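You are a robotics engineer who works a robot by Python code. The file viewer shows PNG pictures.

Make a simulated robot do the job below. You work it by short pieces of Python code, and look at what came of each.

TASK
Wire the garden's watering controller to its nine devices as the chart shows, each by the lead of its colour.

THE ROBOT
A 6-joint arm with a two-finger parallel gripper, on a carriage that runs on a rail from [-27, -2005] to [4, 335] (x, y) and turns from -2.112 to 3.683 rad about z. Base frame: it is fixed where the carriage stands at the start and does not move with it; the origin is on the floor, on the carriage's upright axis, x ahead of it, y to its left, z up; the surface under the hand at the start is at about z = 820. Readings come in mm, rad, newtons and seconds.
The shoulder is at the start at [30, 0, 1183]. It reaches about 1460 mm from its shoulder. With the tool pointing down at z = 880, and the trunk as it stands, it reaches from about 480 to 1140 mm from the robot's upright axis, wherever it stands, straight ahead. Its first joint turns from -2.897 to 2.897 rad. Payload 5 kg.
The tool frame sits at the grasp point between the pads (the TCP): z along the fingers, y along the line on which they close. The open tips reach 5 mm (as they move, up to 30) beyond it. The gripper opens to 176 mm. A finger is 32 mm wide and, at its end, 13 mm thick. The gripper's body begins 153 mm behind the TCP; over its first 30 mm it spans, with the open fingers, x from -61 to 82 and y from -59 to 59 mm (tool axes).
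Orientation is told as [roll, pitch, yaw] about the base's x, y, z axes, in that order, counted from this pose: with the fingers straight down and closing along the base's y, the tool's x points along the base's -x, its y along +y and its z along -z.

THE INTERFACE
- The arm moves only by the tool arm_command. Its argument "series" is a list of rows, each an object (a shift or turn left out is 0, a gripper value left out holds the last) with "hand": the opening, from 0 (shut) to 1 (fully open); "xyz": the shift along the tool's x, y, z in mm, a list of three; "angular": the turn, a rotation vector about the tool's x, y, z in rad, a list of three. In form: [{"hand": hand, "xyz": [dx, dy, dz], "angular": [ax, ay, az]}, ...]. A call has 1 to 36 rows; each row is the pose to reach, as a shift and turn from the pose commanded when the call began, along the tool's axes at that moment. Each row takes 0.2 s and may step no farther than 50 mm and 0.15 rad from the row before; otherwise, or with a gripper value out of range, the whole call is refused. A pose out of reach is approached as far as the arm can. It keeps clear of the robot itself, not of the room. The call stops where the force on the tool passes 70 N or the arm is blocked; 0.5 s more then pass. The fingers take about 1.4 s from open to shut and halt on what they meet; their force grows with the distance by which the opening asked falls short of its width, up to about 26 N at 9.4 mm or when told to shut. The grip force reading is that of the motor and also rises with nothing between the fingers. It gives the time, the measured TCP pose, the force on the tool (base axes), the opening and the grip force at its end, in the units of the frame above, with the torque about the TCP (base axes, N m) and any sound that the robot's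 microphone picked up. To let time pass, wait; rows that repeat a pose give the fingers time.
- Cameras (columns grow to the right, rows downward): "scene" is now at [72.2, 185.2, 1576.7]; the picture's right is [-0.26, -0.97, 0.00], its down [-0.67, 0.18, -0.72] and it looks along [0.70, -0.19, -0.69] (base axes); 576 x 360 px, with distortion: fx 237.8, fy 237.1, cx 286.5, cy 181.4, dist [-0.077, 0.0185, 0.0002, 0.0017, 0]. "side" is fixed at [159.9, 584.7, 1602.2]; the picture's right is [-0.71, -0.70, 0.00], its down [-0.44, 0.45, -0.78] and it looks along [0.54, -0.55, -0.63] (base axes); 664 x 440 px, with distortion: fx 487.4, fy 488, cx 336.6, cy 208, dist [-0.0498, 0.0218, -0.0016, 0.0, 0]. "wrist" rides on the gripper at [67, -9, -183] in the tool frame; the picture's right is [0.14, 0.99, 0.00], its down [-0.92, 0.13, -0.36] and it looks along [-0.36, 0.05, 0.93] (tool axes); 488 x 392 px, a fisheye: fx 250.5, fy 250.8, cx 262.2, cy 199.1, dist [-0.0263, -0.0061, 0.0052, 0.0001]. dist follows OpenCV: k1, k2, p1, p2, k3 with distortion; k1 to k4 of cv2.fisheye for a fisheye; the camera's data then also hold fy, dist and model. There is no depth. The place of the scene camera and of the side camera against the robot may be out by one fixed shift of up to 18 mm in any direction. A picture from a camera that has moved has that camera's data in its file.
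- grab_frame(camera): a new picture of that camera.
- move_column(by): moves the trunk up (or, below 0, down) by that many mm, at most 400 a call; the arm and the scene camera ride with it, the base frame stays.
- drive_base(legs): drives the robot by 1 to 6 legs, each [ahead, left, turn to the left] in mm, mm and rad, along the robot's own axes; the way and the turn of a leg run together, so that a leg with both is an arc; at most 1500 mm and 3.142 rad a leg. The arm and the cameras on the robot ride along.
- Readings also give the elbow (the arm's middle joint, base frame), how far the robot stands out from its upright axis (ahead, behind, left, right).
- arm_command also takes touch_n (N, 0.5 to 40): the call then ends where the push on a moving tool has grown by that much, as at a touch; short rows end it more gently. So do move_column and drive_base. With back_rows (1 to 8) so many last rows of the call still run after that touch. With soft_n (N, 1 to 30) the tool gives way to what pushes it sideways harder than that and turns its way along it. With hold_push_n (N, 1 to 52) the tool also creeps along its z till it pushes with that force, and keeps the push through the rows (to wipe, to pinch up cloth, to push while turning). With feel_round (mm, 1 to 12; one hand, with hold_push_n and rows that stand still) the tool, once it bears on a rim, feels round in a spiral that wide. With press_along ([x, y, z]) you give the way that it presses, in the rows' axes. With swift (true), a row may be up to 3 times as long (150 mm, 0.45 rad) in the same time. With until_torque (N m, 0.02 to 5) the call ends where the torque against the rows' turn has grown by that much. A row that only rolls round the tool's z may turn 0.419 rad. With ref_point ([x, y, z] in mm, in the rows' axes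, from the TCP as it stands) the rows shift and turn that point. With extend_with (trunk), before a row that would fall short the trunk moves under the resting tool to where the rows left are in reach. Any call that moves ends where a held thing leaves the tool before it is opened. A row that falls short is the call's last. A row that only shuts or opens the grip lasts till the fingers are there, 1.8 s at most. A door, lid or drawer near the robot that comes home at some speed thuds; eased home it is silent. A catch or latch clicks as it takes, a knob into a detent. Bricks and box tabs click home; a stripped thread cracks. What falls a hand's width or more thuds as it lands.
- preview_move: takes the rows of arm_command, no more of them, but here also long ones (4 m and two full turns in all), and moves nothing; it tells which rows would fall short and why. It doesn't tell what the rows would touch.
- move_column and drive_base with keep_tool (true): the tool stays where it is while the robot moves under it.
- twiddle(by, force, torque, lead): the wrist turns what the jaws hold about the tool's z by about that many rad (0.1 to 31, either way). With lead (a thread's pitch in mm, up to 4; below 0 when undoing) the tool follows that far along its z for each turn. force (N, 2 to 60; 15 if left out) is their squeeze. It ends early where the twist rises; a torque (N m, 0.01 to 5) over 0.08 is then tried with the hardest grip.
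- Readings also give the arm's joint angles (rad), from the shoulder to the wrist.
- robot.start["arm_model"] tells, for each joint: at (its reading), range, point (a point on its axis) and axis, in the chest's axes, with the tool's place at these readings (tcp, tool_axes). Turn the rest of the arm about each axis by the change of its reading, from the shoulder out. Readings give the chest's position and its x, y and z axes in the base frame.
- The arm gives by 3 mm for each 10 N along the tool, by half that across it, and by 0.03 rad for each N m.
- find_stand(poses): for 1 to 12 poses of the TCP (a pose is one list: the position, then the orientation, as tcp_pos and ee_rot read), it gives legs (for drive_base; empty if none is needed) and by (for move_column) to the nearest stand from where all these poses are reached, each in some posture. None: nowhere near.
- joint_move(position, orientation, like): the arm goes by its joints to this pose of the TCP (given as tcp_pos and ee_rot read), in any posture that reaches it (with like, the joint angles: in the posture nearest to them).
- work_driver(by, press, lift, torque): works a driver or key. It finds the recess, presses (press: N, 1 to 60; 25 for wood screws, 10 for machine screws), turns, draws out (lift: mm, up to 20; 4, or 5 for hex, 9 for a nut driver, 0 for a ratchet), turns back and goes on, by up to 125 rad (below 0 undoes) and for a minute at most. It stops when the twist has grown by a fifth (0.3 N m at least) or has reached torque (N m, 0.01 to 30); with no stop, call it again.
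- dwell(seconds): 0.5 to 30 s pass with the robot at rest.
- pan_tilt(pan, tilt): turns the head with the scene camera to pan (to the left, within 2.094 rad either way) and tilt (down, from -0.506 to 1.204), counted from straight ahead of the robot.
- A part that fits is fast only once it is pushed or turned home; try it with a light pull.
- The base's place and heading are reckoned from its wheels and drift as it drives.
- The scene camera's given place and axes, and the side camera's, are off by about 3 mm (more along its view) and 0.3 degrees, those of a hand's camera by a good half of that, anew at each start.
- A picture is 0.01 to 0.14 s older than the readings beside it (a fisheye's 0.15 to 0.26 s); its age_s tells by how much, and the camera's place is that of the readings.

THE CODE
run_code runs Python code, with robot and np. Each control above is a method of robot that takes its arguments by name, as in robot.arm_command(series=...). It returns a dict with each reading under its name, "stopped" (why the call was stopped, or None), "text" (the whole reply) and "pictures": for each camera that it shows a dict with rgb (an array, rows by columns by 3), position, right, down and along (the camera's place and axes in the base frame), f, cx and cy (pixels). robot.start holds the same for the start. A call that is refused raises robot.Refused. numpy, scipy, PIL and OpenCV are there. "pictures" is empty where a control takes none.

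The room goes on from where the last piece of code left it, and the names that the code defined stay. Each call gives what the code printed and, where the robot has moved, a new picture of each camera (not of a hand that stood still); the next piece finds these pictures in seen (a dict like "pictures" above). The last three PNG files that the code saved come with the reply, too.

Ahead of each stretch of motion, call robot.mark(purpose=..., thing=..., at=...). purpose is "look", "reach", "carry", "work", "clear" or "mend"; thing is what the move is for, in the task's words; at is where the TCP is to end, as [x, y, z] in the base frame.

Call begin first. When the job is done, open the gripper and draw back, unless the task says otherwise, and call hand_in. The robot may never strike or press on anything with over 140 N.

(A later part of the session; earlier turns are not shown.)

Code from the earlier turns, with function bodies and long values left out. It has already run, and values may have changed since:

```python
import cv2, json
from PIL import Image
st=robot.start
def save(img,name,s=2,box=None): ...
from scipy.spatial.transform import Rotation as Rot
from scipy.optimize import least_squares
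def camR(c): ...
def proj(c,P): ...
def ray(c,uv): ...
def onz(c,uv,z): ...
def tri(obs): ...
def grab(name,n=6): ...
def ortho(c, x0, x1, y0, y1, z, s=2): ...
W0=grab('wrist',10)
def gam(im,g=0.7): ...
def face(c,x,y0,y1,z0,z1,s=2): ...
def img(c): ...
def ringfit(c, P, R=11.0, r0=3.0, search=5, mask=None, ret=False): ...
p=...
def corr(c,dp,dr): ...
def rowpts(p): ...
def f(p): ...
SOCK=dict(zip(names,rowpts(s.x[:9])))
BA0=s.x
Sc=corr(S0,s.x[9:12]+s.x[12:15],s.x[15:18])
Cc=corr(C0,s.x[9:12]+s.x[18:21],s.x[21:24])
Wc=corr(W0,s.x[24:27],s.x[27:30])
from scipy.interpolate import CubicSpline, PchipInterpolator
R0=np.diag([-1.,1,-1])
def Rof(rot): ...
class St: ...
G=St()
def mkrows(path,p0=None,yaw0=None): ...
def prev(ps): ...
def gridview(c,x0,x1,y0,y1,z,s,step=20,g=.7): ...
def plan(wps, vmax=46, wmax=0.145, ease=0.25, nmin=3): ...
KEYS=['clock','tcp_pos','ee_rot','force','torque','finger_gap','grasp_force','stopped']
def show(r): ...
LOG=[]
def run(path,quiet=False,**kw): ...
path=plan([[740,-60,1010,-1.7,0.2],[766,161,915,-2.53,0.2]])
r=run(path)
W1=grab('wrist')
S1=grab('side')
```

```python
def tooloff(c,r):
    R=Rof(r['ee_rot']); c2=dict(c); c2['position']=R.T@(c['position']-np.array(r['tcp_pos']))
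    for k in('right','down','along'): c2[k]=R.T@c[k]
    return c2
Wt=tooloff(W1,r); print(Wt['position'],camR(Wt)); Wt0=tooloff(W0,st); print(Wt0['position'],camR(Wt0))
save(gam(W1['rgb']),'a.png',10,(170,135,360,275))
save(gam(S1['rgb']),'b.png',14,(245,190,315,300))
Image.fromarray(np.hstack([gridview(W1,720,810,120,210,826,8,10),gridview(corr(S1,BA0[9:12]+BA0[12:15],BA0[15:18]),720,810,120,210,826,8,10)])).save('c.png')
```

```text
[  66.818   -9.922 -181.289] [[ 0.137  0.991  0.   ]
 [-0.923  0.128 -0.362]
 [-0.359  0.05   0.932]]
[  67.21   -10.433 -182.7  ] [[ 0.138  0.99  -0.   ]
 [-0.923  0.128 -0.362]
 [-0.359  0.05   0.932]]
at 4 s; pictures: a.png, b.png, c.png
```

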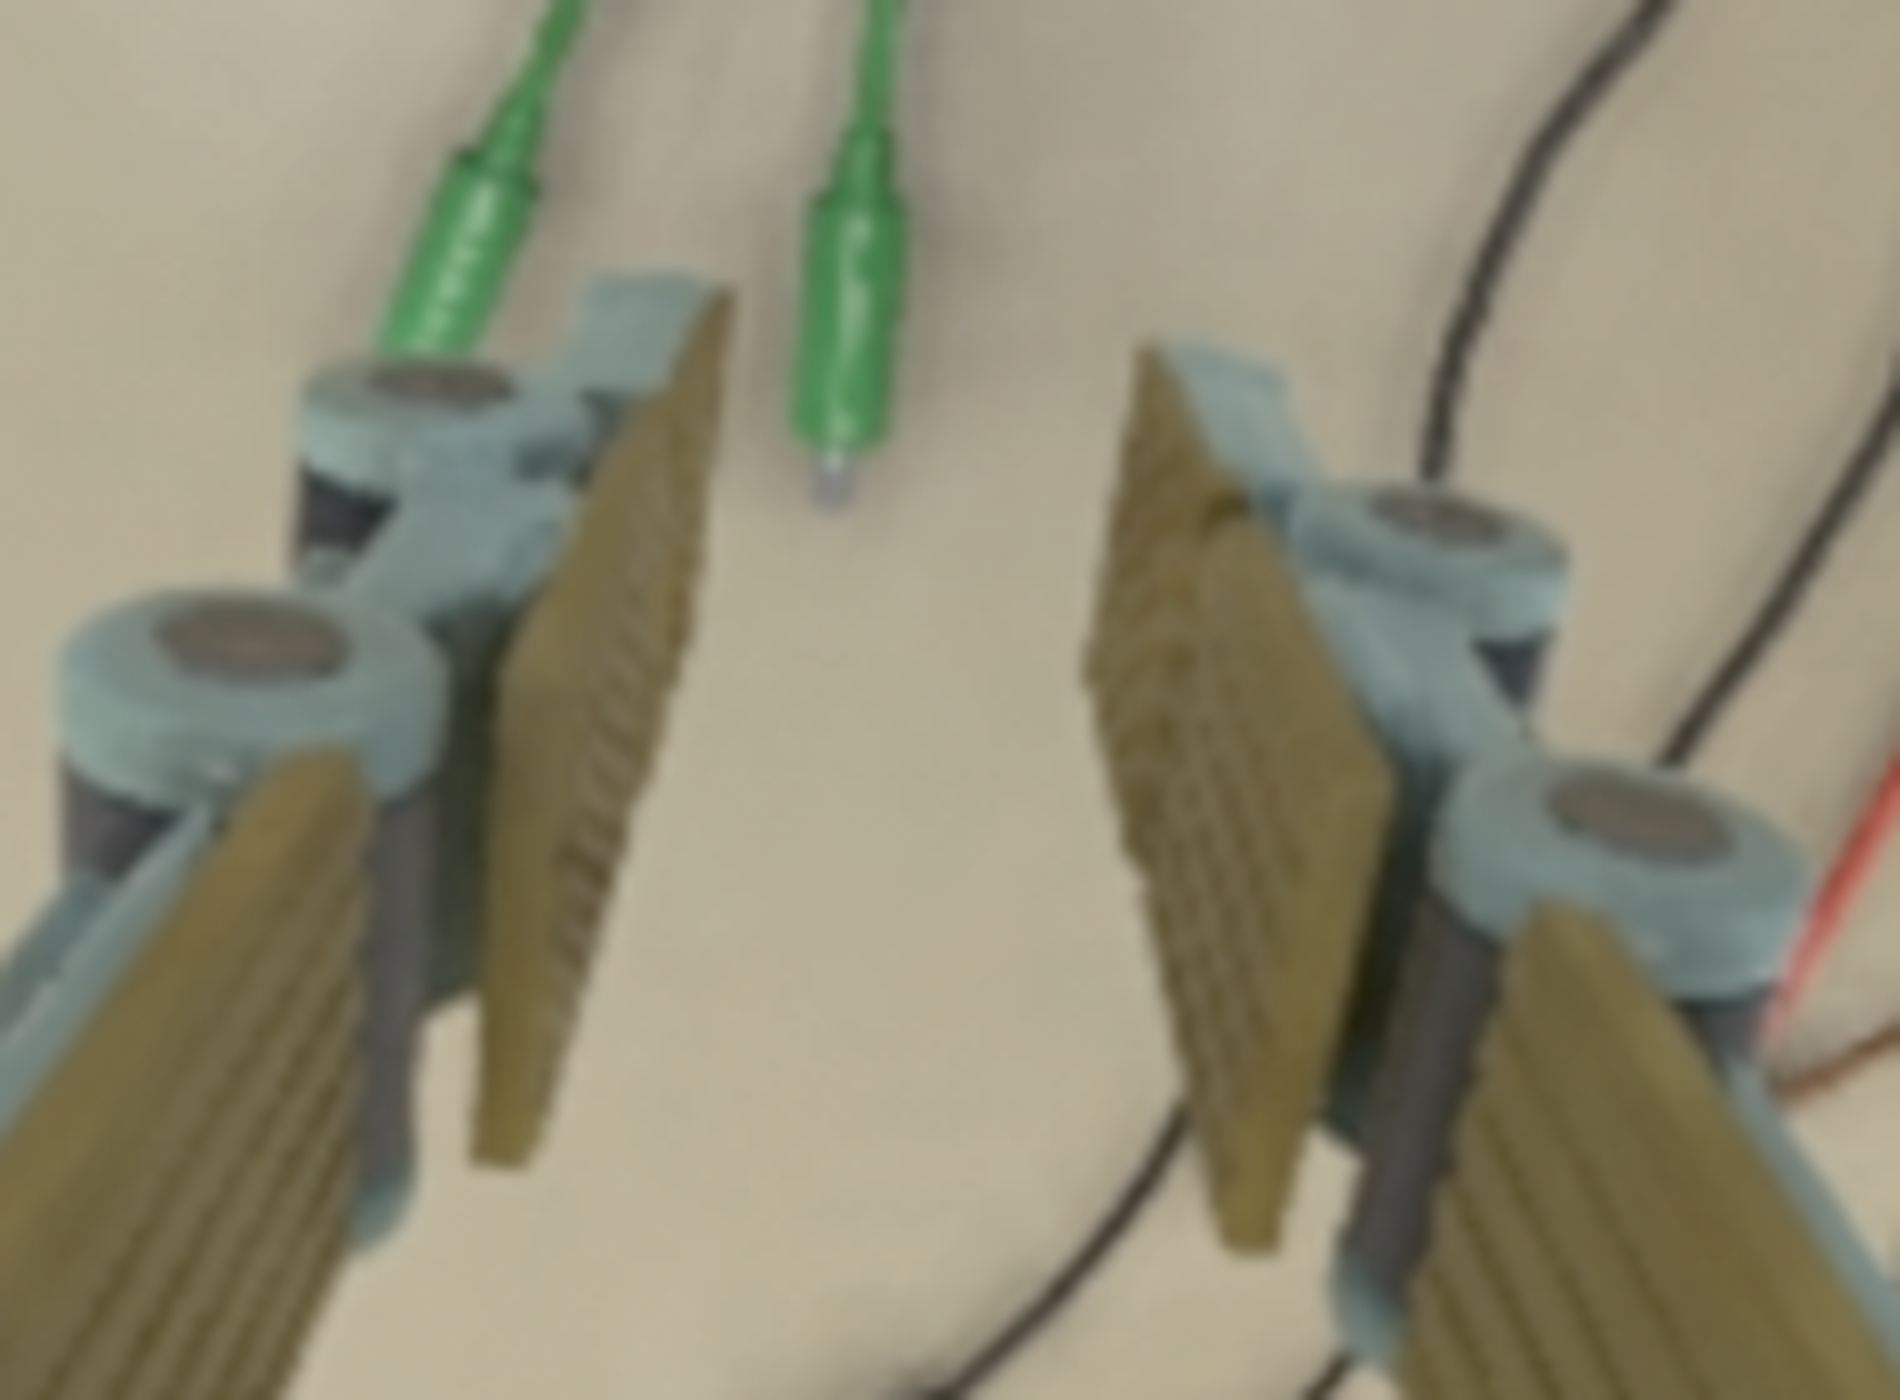

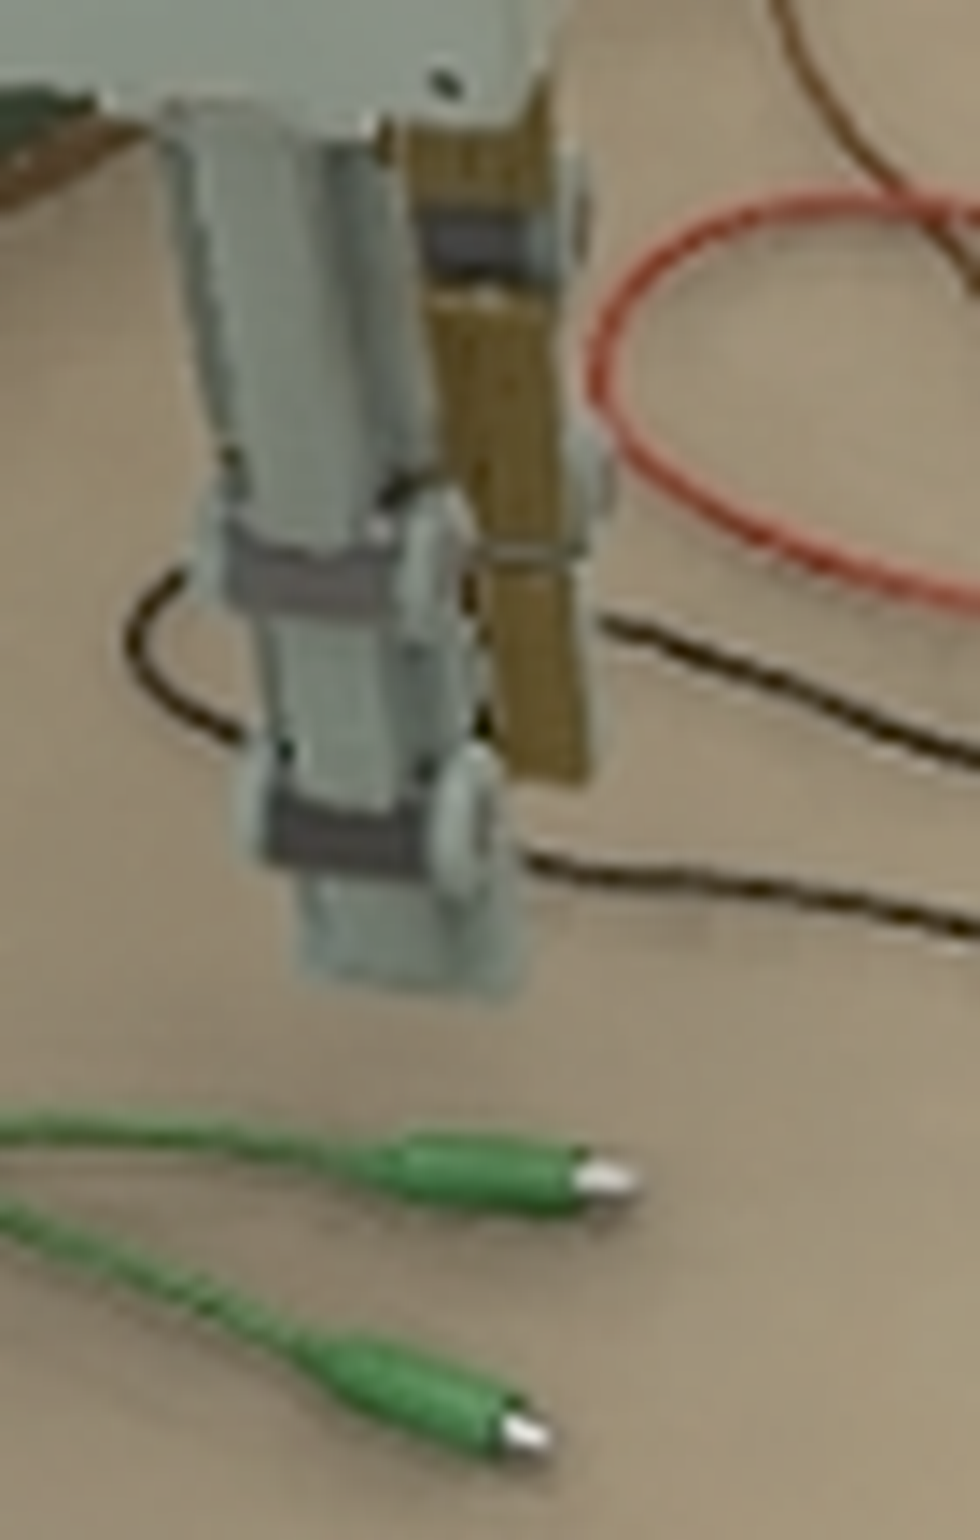

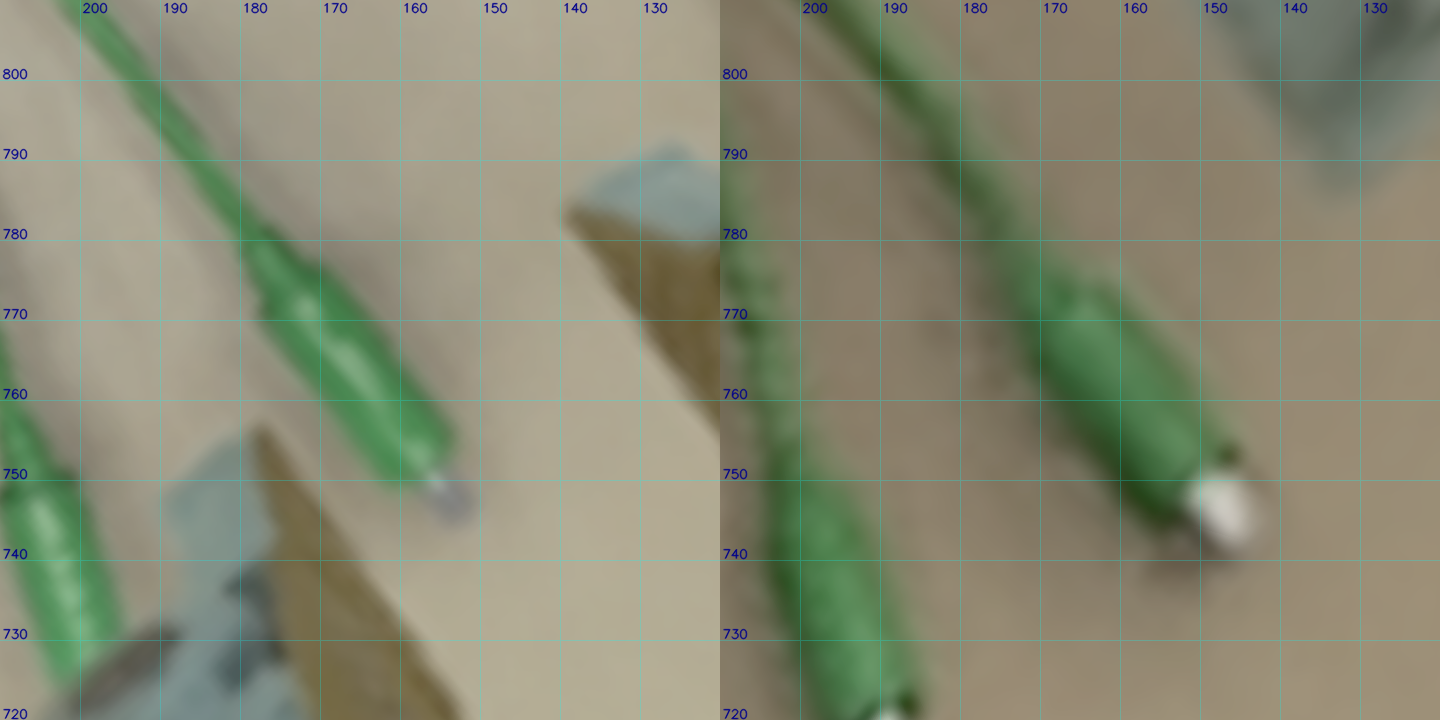

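```python
g=robot.grab_frame(camera='wrist'); print(g.keys(), g['pictures']['wrist']['position'], W1['position'], r['pictures']['wrist']['position'])
print(tooloff(r['pictures']['wrist'],r)['position'], tooloff(st['pictures']['wrist'],st)['position'])
CAMT=tooloff(st['pictures']['wrist'],st)
def tcp_from_cam(c):
    R=camR(c).T@camR(CAMT); U,_,V=np.linalg.svd(R); R=U@V
    return c['position']-R@CAMT['position'],R
p,R=tcp_from_cam(W1); print('tcp from cam',p,Rot.from_matrix(R@R0).as_euler('xyz'))
def onplane(c,uv,ax,val):
    v=ray(c,uv); t=(val-c['position'][ax])/v[:,ax]; return c['position']+v*t[:,None]
def cp(u,v,box,s): return (box[0]+u/s-.5,box[1]+v/s-.5)
b=(170,135)
for z in (20,25,30,35): print(z,onplane(CAMT,[cp(737,283,b,10),cp(1140,343,b,10),cp(1082,680,b,10)],2,z).ravel())
# knuckles
for x in (16,19,22): print(x,onplane(CAMT,[cp(440,383,b,10),cp(1440,520,b,10),cp(250,640,b,10),cp(1640,815,b,10)],0,x).ravel())
Sc1=corr(S1,BA0[9:12]+BA0[12:15],BA0[15:18])
St_=dict(Sc1); St_['position']=R.T@(Sc1['position']-p)
for k in('right','down','along'): St_[k]=R.T@Sc1[k]
b2=(245,190)
print('pad tip far finger',onplane(St_,[cp(590,785,b2,14)],1,17.5),'near finger outer tip',onplane(St_,[cp(300,980,b2,14),cp(515,1000,b2,14)],1,-30.5))
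print('knuckles',onplane(St_,[cp(240,810,b2,14),cp(490,820,b2,14),cp(190,530,b2,14),cp(455,560,b2,14)],1,-36))
for n in ('Z1','Z2','Z3','Z4'):
    uv,Pn,pp,e=ringfit(W1,SOCK[n],search=10); print(n,uv,Pn,pp,e)
```

```text
Traceback (most recent call last):
  File "code11", line 2, in <module>
    g=robot.grab_frame(camera='wrist'); print(g.keys(), g['pictures']['wrist']['position'], W1['position'], r['pictures']['wrist']['position'])
                                                                                                            ~~~~~~~~~~~~~^^^^^^^^^
KeyError: 'wrist'
at 4 s; pictures: none, as the robot has not moved
```

```python
print(g.keys(), g['pictures']['wrist']['position'], W1['position'], r['pictures'].keys(), seen['wrist']['position'], st['pictures']['wrist']['position'],W0['position'])
CAMT=tooloff(st['pictures']['wrist'],st)
def tcp_from_cam(c):
    R=camR(c).T@camR(CAMT); U,_,V=np.linalg.svd(R); R=U@V
    return c['position']-R@CAMT['position'],R
p,R=tcp_from_cam(W1); print('tcp from cam',p,Rot.from_matrix(R@R0).as_euler('xyz'))
def onplane(c,uv,ax,val):
    v=ray(c,uv); t=(val-c['position'][ax])/v[:,ax]; return c['position']+v*t[:,None]
def cp(u,v,box,s): return (box[0]+u/s-.5,box[1]+v/s-.5)
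b=(170,135)
for z in (20,25,30,35): print(z,onplane(CAMT,[cp(737,283,b,10),cp(1140,343,b,10),cp(1082,680,b,10)],2,z).ravel())
for x in (16,19,22): print(x,onplane(CAMT,[cp(440,383,b,10),cp(1440,520,b,10),cp(250,640,b,10),cp(1640,815,b,10)],0,x).ravel())
Sc1=corr(S1,BA0[9:12]+BA0[12:15],BA0[15:18])
St_=dict(Sc1); St_['position']=R.T@(Sc1['position']-p)
for k in('right','down','along'): St_[k]=R.T@Sc1[k]
b2=(245,190)
print('pad tip far finger',onplane(St_,[cp(590,785,b2,14)],1,17.5),'near finger outer tip',onplane(St_,[cp(300,980,b2,14),cp(515,1000,b2,14)],1,-30.5))
print('knuckles',onplane(St_,[cp(240,810,b2,14),cp(490,820,b2,14),cp(190,530,b2,14),cp(455,560,b2,14)],1,-36))
for n in ('Z1','Z2','Z3','Z4'):
    uv,Pn,pp,e=ringfit(W1,SOCK[n],search=10); print(n,uv,Pn,pp,e)
```

```text
dict_keys(['stopped', 'text', 'taken', 'pictures']) [ 818.3  205.6 1097.7] [ 818.3  205.6 1097.7] dict_keys([]) [ 818.3  205.6 1097.7] [ 578.7 -493.1 1322.5] [ 578.7 -493.1 1322.5]
tcp from cam [768.914 157.74  915.283] [ 0.002 -0.004 -2.528]
20 [ 19.003 -19.584  20.     18.533  14.359  20.    -12.073  14.328  20.   ]
25 [ 17.814 -19.81   25.     17.333  14.97   25.    -14.029  14.939  25.   ]
30 [ 16.624 -20.036  30.     16.132  15.582  30.    -15.984  15.549  30.   ]
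35 [ 15.435 -20.262  35.     14.931  16.193  35.    -17.94   16.16   35.   ]
16 [ 16.    -38.871  -9.688  16.     34.782 -10.6    16.    -39.649 -61.614  16.     36.44  -61.256]
19 [ 19.    -37.205 -19.823  19.     32.133 -20.682  19.    -37.937 -68.708  19.     33.694 -68.371]
22 [ 22.    -35.539 -29.958  22.     29.484 -30.764  22.    -36.226 -75.801  22.     30.948 -75.485]
pad tip far finger [[-21.123  17.5    27.383]] near finger outer tip [[ 10.301 -30.5    25.596]
 [-21.881 -30.5    24.66 ]]
knuckles [[ 13.433 -36.    -13.342]
 [-23.134 -36.    -16.817]
 [ 14.674 -36.    -65.863]
 [-22.429 -36.    -65.458]]
Z1 [429.432  38.11 ] [1008.569  140.073  871.507] [ 6.575  1.365 11.154  3.616  0.617] 0.14871898943928827
Z2 [446.037  63.045] [1008.162  106.424  871.078] [ 6.833  0.937 11.084  3.621  0.609] 0.1431909682192149
Z3 [460.043  87.355] [1007.755   72.654  870.646] [ 6.968  0.504 11.056  3.624  0.603] 0.13992039009418894
Z4 [471.552 110.402] [1007.348   38.892  870.233] [ 7.113  0.091 11.216  3.631  0.577] 0.13451918666049983
at 4 s; pictures: none, as the robot has not moved
```

```python
CAMT0=dict(CAMT); CAMT0['position']=np.array([67.1,-9.9,-182.6])   # given mount (mean of readings)
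CAL={'dp':np.array([0,1.7,0.]),'dr':np.zeros(3)}
def toolpose(c):
    R=camR(c).T@camR(CAMT0); U,_,V=np.linalg.svd(R); R=U@V
    return c['position']-R@CAMT0['position'],R
def wcal(c,cal=None):
    cal=cal or CAL; p,R=toolpose(c); return corr(c,R@cal['dp'],R@cal['dr'])
def hitcyl(o,d,P,a,s0,s1,r):
    w=o-P; wa=w@a; da=d@a; wp=w-wa*a; dp=d-da[:,None]*a
    A=(dp*dp).sum(1); B=dp@wp; C=wp@wp-r*r; D=B*B-A*C; ok=D>0; sq=np.sqrt(np.maximum(D,0))
    t0=(-B-sq)/A; t1=(-B+sq)/A; da=np.where(np.abs(da)<1e-9,1e-9,da)
    ta=(s0-wa)/da; tb=(s1-wa)/da; lo=np.minimum(ta,tb); hi=np.maximum(ta,tb)
    t=np.maximum(t0,lo); ok&=t<np.minimum(t1,hi)
    n=np.where((t0>=lo)[:,None],(wp+dp*t[:,None])/r,-np.sign(da)[:,None]*a)
    return np.where(ok,t,np.inf),n
def plugfit(c,P,h,L=26.,rb=5.5,Lp=9.5,rp=2.75,free=(),pitch=0.,mask=None,blur=None,margin=5,ss=5,dbg=None,back=36):
    P=np.array(P,float); base=dict(x=P[0],y=P[1],h=h,z=P[2],L=L,rb=rb,Lp=Lp,rp=rp,pitch=pitch,blur=blur or (.65 if c['model']=='fisheye' else .35))
    keys=['x','y','h']+list(free); scale=dict(x=1,y=1,h=.05,z=1,L=1,rb=.5,Lp=1,rp=.5,pitch=.05,blur=.2)
    I=img(c); H,Wd=I.shape[:2]
    for it in range(2):
        a=np.array([np.cos(base['h']),np.sin(base['h']),0]); P=np.array([base['x'],base['y'],base['z']])
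        e=proj(c,[P+a*s+np.array([i,j,k])*(rb+margin+3) for s in(-back,Lp) for i in(-1,1) for j in(-1,1) for k in(-.5,.5)])
        u0,v0=np.maximum(np.floor(e.min(0)).astype(int),0); u1,v1=np.minimum(np.ceil(e.max(0)).astype(int),[Wd-1,H-1])
        o=(np.arange(ss)+.5)/ss-.5; UU,VV=np.meshgrid((np.arange(u0,u1+1)[:,None]+o).ravel(),(np.arange(v0,v1+1)[:,None]+o).ravel())
        d=ray(c,np.c_[UU.ravel(),VV.ravel()]); sh=UU.shape; g=I[v0:v1+1,u0:u1+1]; nh,nw=g.shape[:2]
        def down(m,bl): return cv2.GaussianBlur(m.reshape(sh).astype(np.float32),(0,0),max(.3,abs(bl)*ss)).reshape(nh,ss,nw,ss).mean((1,3))
        w=down(np.isfinite(hitcyl(c['position'],d,P,a,-back+3,Lp+margin,rb+margin)[0]),.1)>.5
        if mask is not None: w&=mask[v0:v1+1,u0:u1+1]
        Ug,Vg=np.meshgrid(np.linspace(-1,1,nw),np.linspace(-1,1,nh))
        def design(q):
            a=np.array([np.cos(q['h'])*np.cos(q['pitch']),np.sin(q['h'])*np.cos(q['pitch']),np.sin(q['pitch'])]); P=np.array([q['x'],q['y'],q['z']])
            parts=[hitcyl(c['position'],d,P,a,*z) for z in((-q['L'],0,q['rb']),(-q['L']-8,-q['L'],3.1),(-70,-q['L']-8,2.0),(0,q['Lp'],q['rp']))]
            T=np.array([p[0] for p in parts]); k=T.argmin(0); hit=np.isfinite(T.min(0)); N=np.array([p[1] for p in parts])[k,np.arange(len(k))]; N[~hit]=0
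            body=(hit&(k<3))*1.; pin=(hit&(k==3))*1.; side=np.array([-a[1],a[0],0]); hv=np.array([0,0,1.])-d.mean(0); hv/=np.linalg.norm(hv)
            bl=q['blur']; al=down(hit,bl)
            F=[1-al,(1-al)*Ug,(1-al)*Vg,(1-al)*down(hit,3.),down(body,bl),down(body*N[:,2],bl),down(body*(N@a),bl),down(body*np.clip(N@hv,0,1)**30,bl),down(pin,bl),down(pin*np.clip(N@hv,0,1)**4,bl)]
            return np.stack(F,-1)
        def res(x):
            q=dict(base); q.update({k:base[k]+v*scale[k] for k,v in zip(keys,x)}); A=design(q)[w]
            k=np.linalg.solve(A.T@A+1e-4*np.eye(A.shape[1]),A.T@g[w]); res.k=k; res.q=q
            return (A@k-g[w]).ravel()
        def jac(x):
            return np.stack([(res(x+.25*e)-res(x-.25*e))/.5 for e in np.eye(len(x))],1)
        s=least_squares(res,np.zeros(len(keys)),jac=jac,max_nfev=12,loss='soft_l1',f_scale=8); rr=res(s.x); base=dict(res.q)
    base['rms']=float(rr.std()); base['rel']=float(rr.std()/(g[w]-g[w].mean(0)).std())
    if dbg is not None:
        m=design(base)@res.k; m[~w]=0; dbg.append(cv2.resize(gam(np.clip(np.hstack([g,m]),0,255)),None,fx=8,fy=8,interpolation=cv2.INTER_CUBIC))
    return base
def fmt(q): return {k:round(float(v),3) for k,v in q.items()}
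def montage(ims,name):
    Hm=max(i.shape[0] for i in ims); Image.fromarray(np.hstack([np.pad(i,((0,Hm-i.shape[0]),(0,4),(0,0))) for i in ims])).save(name)
import time; t=time.time(); D=[]
q1=plugfit(wcal(W1),[754,157,825.5],np.radians(215),free=('L','rb','Lp','rp','blur'),dbg=D,margin=3.5); print(fmt(q1),time.time()-t)
q2=plugfit(Sc1,[750,151,825.5],np.radians(215),free=('L','rb','Lp','rp','blur'),dbg=D); print(fmt(q2))
montage(D,'a.png')
```

```text
{'x': 753.484, 'y': 156.245, 'h': 3.773, 'z': 825.5, 'L': 26.425, 'rb': 5.821, 'Lp': 7.582, 'rp': 2.809, 'pitch': 0.0, 'blur': 1.06, 'rms': 6.192, 'rel': 0.246} 16.96227478981018
{'x': 749.056, 'y': 150.623, 'h': 3.834, 'z': 825.5, 'L': 26.368, 'rb': 5.409, 'Lp': 9.33, 'rp': 3.204, 'pitch': 0.0, 'blur': 0.544, 'rms': 5.616, 'rel': 0.214}
at 4 s; pictures: a.png
```

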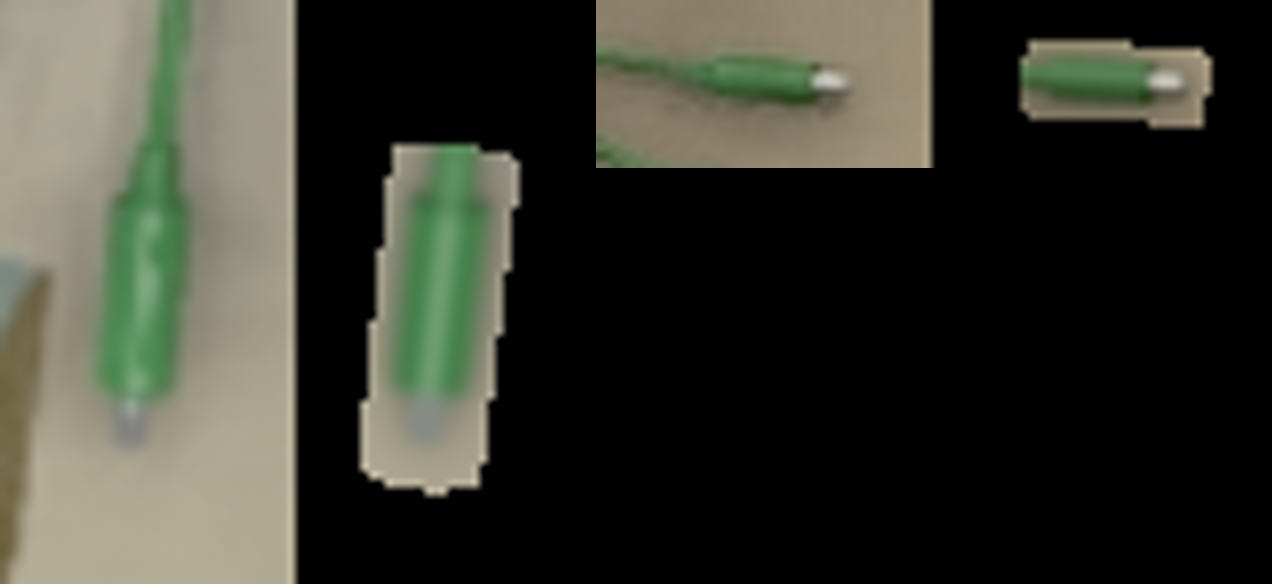

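```python
G.R=Rof([0,0,G.yaw])
def sync(c=None):
    c=c or robot.grab_frame(camera='wrist')['pictures']['wrist']
    p,R=toolpose(c); G.p=p; G.R=R; e=Rot.from_matrix(R@R0).as_euler('xyz')
    G.yaw=G.yaw+(e[2]-G.yaw+np.pi)%(2*np.pi)-np.pi; return p,np.array([e[0],e[1],G.yaw])
G.tilt=np.zeros(2)
def mkrows(path):
    rows=[]; last=np.zeros(3)
    for q in path:
        Rt=Rof([0,0,q[3]]); v=Rot.from_matrix(G.R.T@Rt).as_rotvec(); n=np.linalg.norm(v); want=-(q[3]-G.yaw)
        if n>1e-6:
            c=[v/n*(n+2*np.pi*k) for k in(-1,0,1)]; v=min(c,key=lambda u:abs(u[2]-want))
        rows.append({'xyz':[float(u) for u in G.R.T@(np.array(q[:3])-G.p)],'angular':[float(u) for u in v],'hand':float(np.clip(q[4],0,1))})
    return rows
def run(path,quiet=False,**kw):
    path=np.array(path,float)
    for i in range(0,len(path),36):
        seg=path[i:i+36]
        r=robot.arm_command(series=mkrows(seg),**kw); G.last=r; G.hand=float(seg[-1,4])
        G.p=seg[-1,:3].copy(); G.yaw=float(seg[-1,3]); G.R=Rof([0,0,G.yaw])
        LOG.append((seg.copy(),kw,{k:v for k,v in r.items() if k!='pictures'}))
        if r['stopped'] or 'hold_push_n' in kw:
            G.p=np.array(r['tcp_pos']); G.yaw+=(r['ee_rot'][2]-G.yaw+np.pi)%(2*np.pi)-np.pi; G.R=Rof(r['ee_rot']); break
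    if not quiet:
        print(f"t{r['clock']} tcp{r['tcp_pos']} rot{r['ee_rot']} F{r['force']} T{r['torque']} gap{r['finger_gap']} grip{r['grasp_force']} aim{np.round(seg[-1,:4],3).tolist()} stop:{r['stopped']}")
        ex=[l for l in r['text'].split('\n') if not any(l.startswith(k) for k in KEYS+['joint angles','elbow','trunk','robot x','stands','chest','head','joints allow'])]
        if ex: print('  ',ex)
    return r
print(sync(W1))
h=3.773; a=np.array([np.cos(h),np.sin(h)]); xy=np.array([753.0,155.9])-22.5*a; yaw=h-2*np.pi
robot.mark(purpose='reach',thing="green lead's first plug",at=[*xy,849])
r=run(plan([[*xy,885,yaw,.17],[*xy,859,yaw,.17]],vmax=22))
r=run([[*xy,z,yaw,.17] for z in np.arange(857,839,-1.5)],touch_n=3)
W2=grab('wrist'); print(toolpose(W2)[0]); S2=grab('side')
save(gam(W2['rgb']),'a.png',8,(170,135,360,275)); save(gam(S2['rgb']),'b.png',10,(235,210,325,310))
```

```text
(array([768.698, 158.239, 915.382]), array([ 0.002, -0.004, -2.528]))
t6.0 tcp[769.6, 170.3, 858.0] rot[-0.006, 0.001, -2.519] F[-0.2, -1.1, 0.5] T[0.01, 0.01, -0.03] gap30.4 grip0.1 aim[771.162, 169.181, 859.0, -2.51] stop:None
t8.3 tcp[768.3, 171.3, 850.4] rot[-0.006, 0.001, -2.519] F[-0.6, -0.4, 1.0] T[-0.01, 0.02, -0.04] gap30.4 grip0.1 aim[771.162, 169.181, 840.5, -2.51] stop:stopped in row 9: the force on the tool changed by as much as was asked; the commanded pose now lies on the row's line, as far along as the tool got
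[769.373 171.837 850.097]
at 8 s; pictures: scene, wrist, side, a.png, b.png
```

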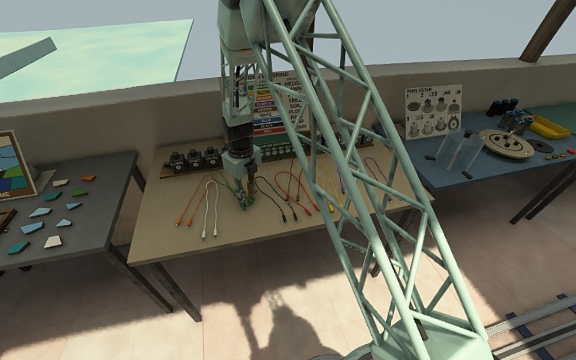

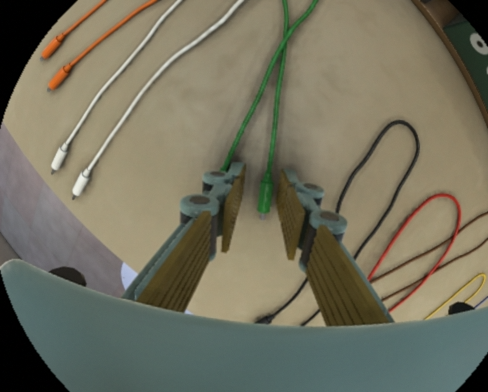

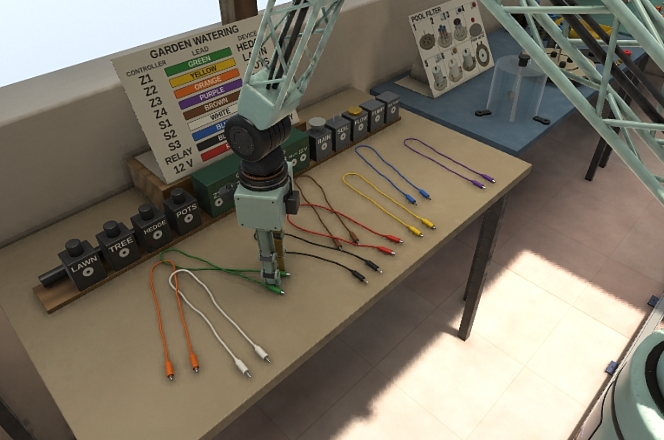

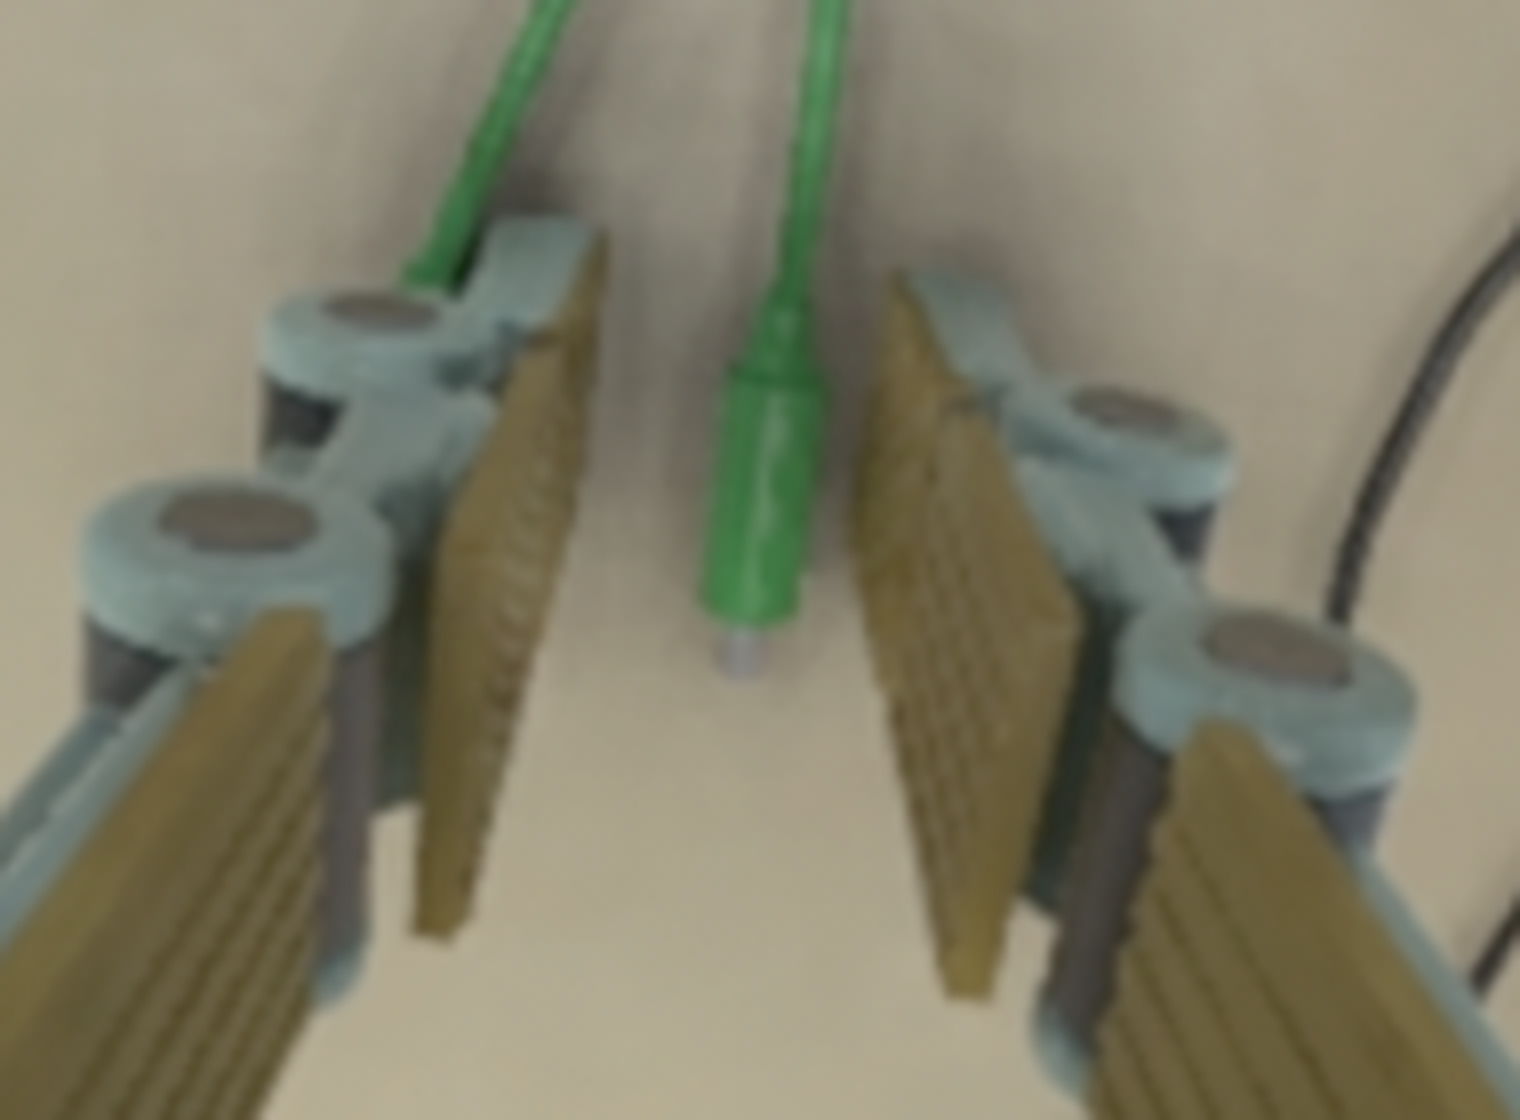

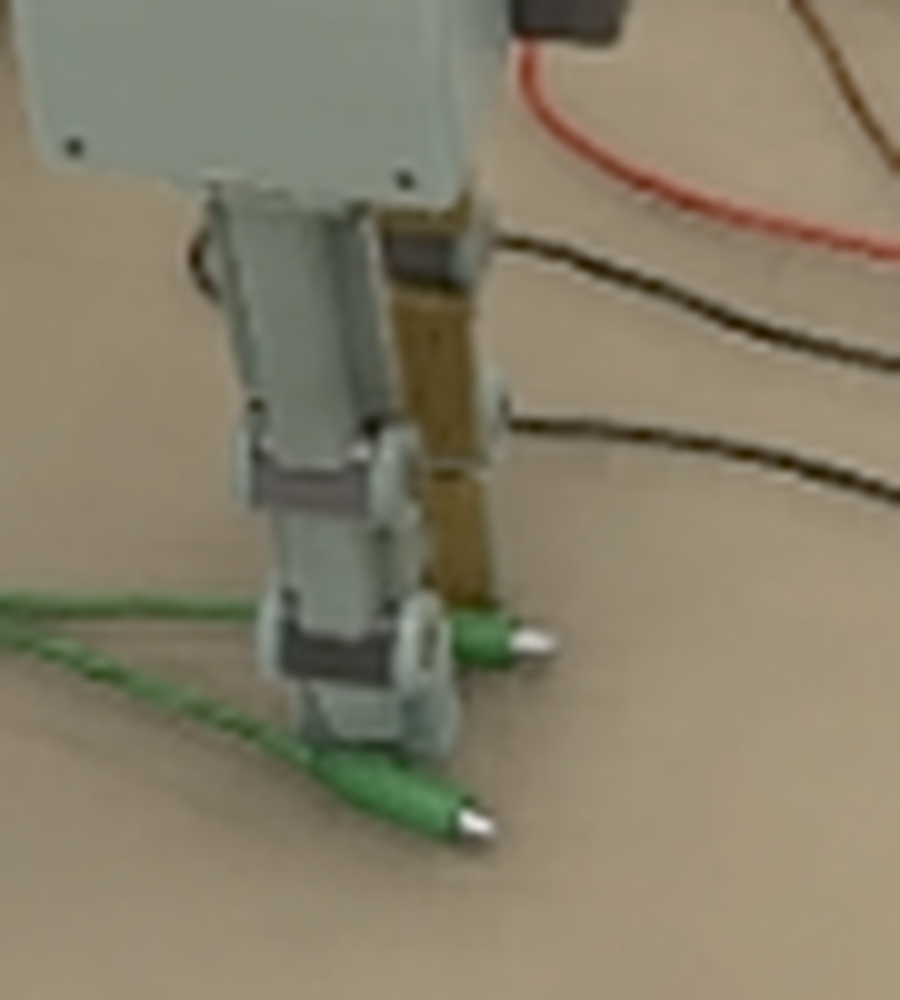

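```python
def polymask(c,polys):
    m=np.ones(c['rgb'].shape[:2],np.uint8)
    for p in polys: cv2.fillPoly(m,[np.round(np.array(p)).astype(np.int32)],0)
    return m>0
D=[]
q=plugfit(wcal(W2),[753.4,156.2,825.5],3.773,free=('L','Lp','blur'),rb=5.6,dbg=D,margin=2.5,ss=3); print(fmt(q))
p,R=toolpose(W2); print('front in tool',R.T@(np.array([q['x'],q['y'],q['z']])-p), 'heading rel',q['h']-2*np.pi-(-2.519))
b=(170,135)
print(onplane(wcal(dict(CAMT0,**{}),CAL) if False else corr(CAMT0,CAL['dp'],CAL['dr']),[cp(609,232,b,8),cp(888,272,b,8),cp(850,525,b,8)],2,30))
print(onplane(corr(CAMT0,CAL['dp'],CAL['dr']),[cp(453,940,b,8),cp(948,997,b,8)],0,-16))
montage(D,'a.png')
```

```text
{'x': 754.191, 'y': 155.111, 'h': 3.759, 'z': 825.5, 'L': 26.008, 'rb': 5.6, 'Lp': 5.868, 'rp': 2.75, 'pitch': 0.0, 'blur': 2.393, 'rms': 5.632, 'rel': 0.22}
front in tool [-22.149   4.86   24.516] heading rel -0.00560165594438411
[[ 16.191 -15.625  30.   ]
 [ 15.932  15.148  30.   ]
 [-13.994  15.627  30.   ]]
[[-16.    -18.    -59.922]
 [-16.     18.919 -59.807]]
at 8 s; pictures: a.png
```

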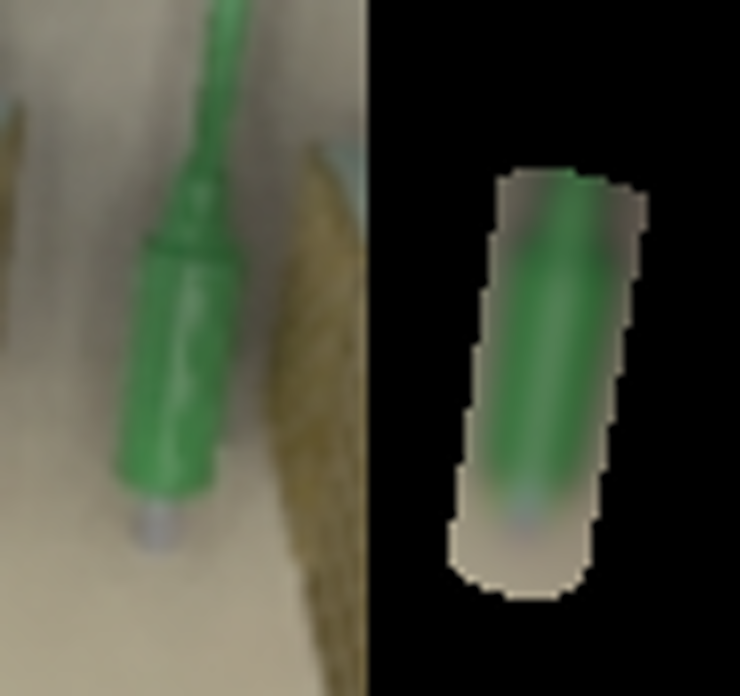

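```python
# best estimate of the commanded pose (kept from now on without re-syncing to each reading)
G.p=np.array([768.5,171.9,849.9]); G.yaw=-2.512; G.R=Rof([-0.002,0.004,-2.512])
ty=np.array([-np.sin(G.yaw),np.cos(G.yaw),0]); T=G.p+4.7*ty+[0,0,1.2]; print(T)
robot.mark(purpose='reach',thing="green lead's first plug",at=T.tolist())
r=run([[*T,-2.512,.17],[*T,-2.512,.17],[*T,-2.512,0]])
W3=grab('wrist'); print(toolpose(W3)[0]); S3=grab('side')
save(gam(W3['rgb']),'a.png',8,(170,135,360,275)); save(gam(S3['rgb']),'b.png',10,(235,210,325,310))
```

```text
[771.267 168.101 851.1  ]
t9.6 tcp[771.6, 167.9, 849.2] rot[0.001, -0.005, -2.517] F[-0.2, 0.2, 0.9] T[0.0, 0.0, 0.0] gap11.5 grip25.6 aim[771.267, 168.101, 851.1, -2.512] stop:None
   ['mean force: [0.02, -0.27, 0.08]']
[772.454 165.83  849.872]
at 10 s; pictures: scene, wrist, side, a.png, b.png
```

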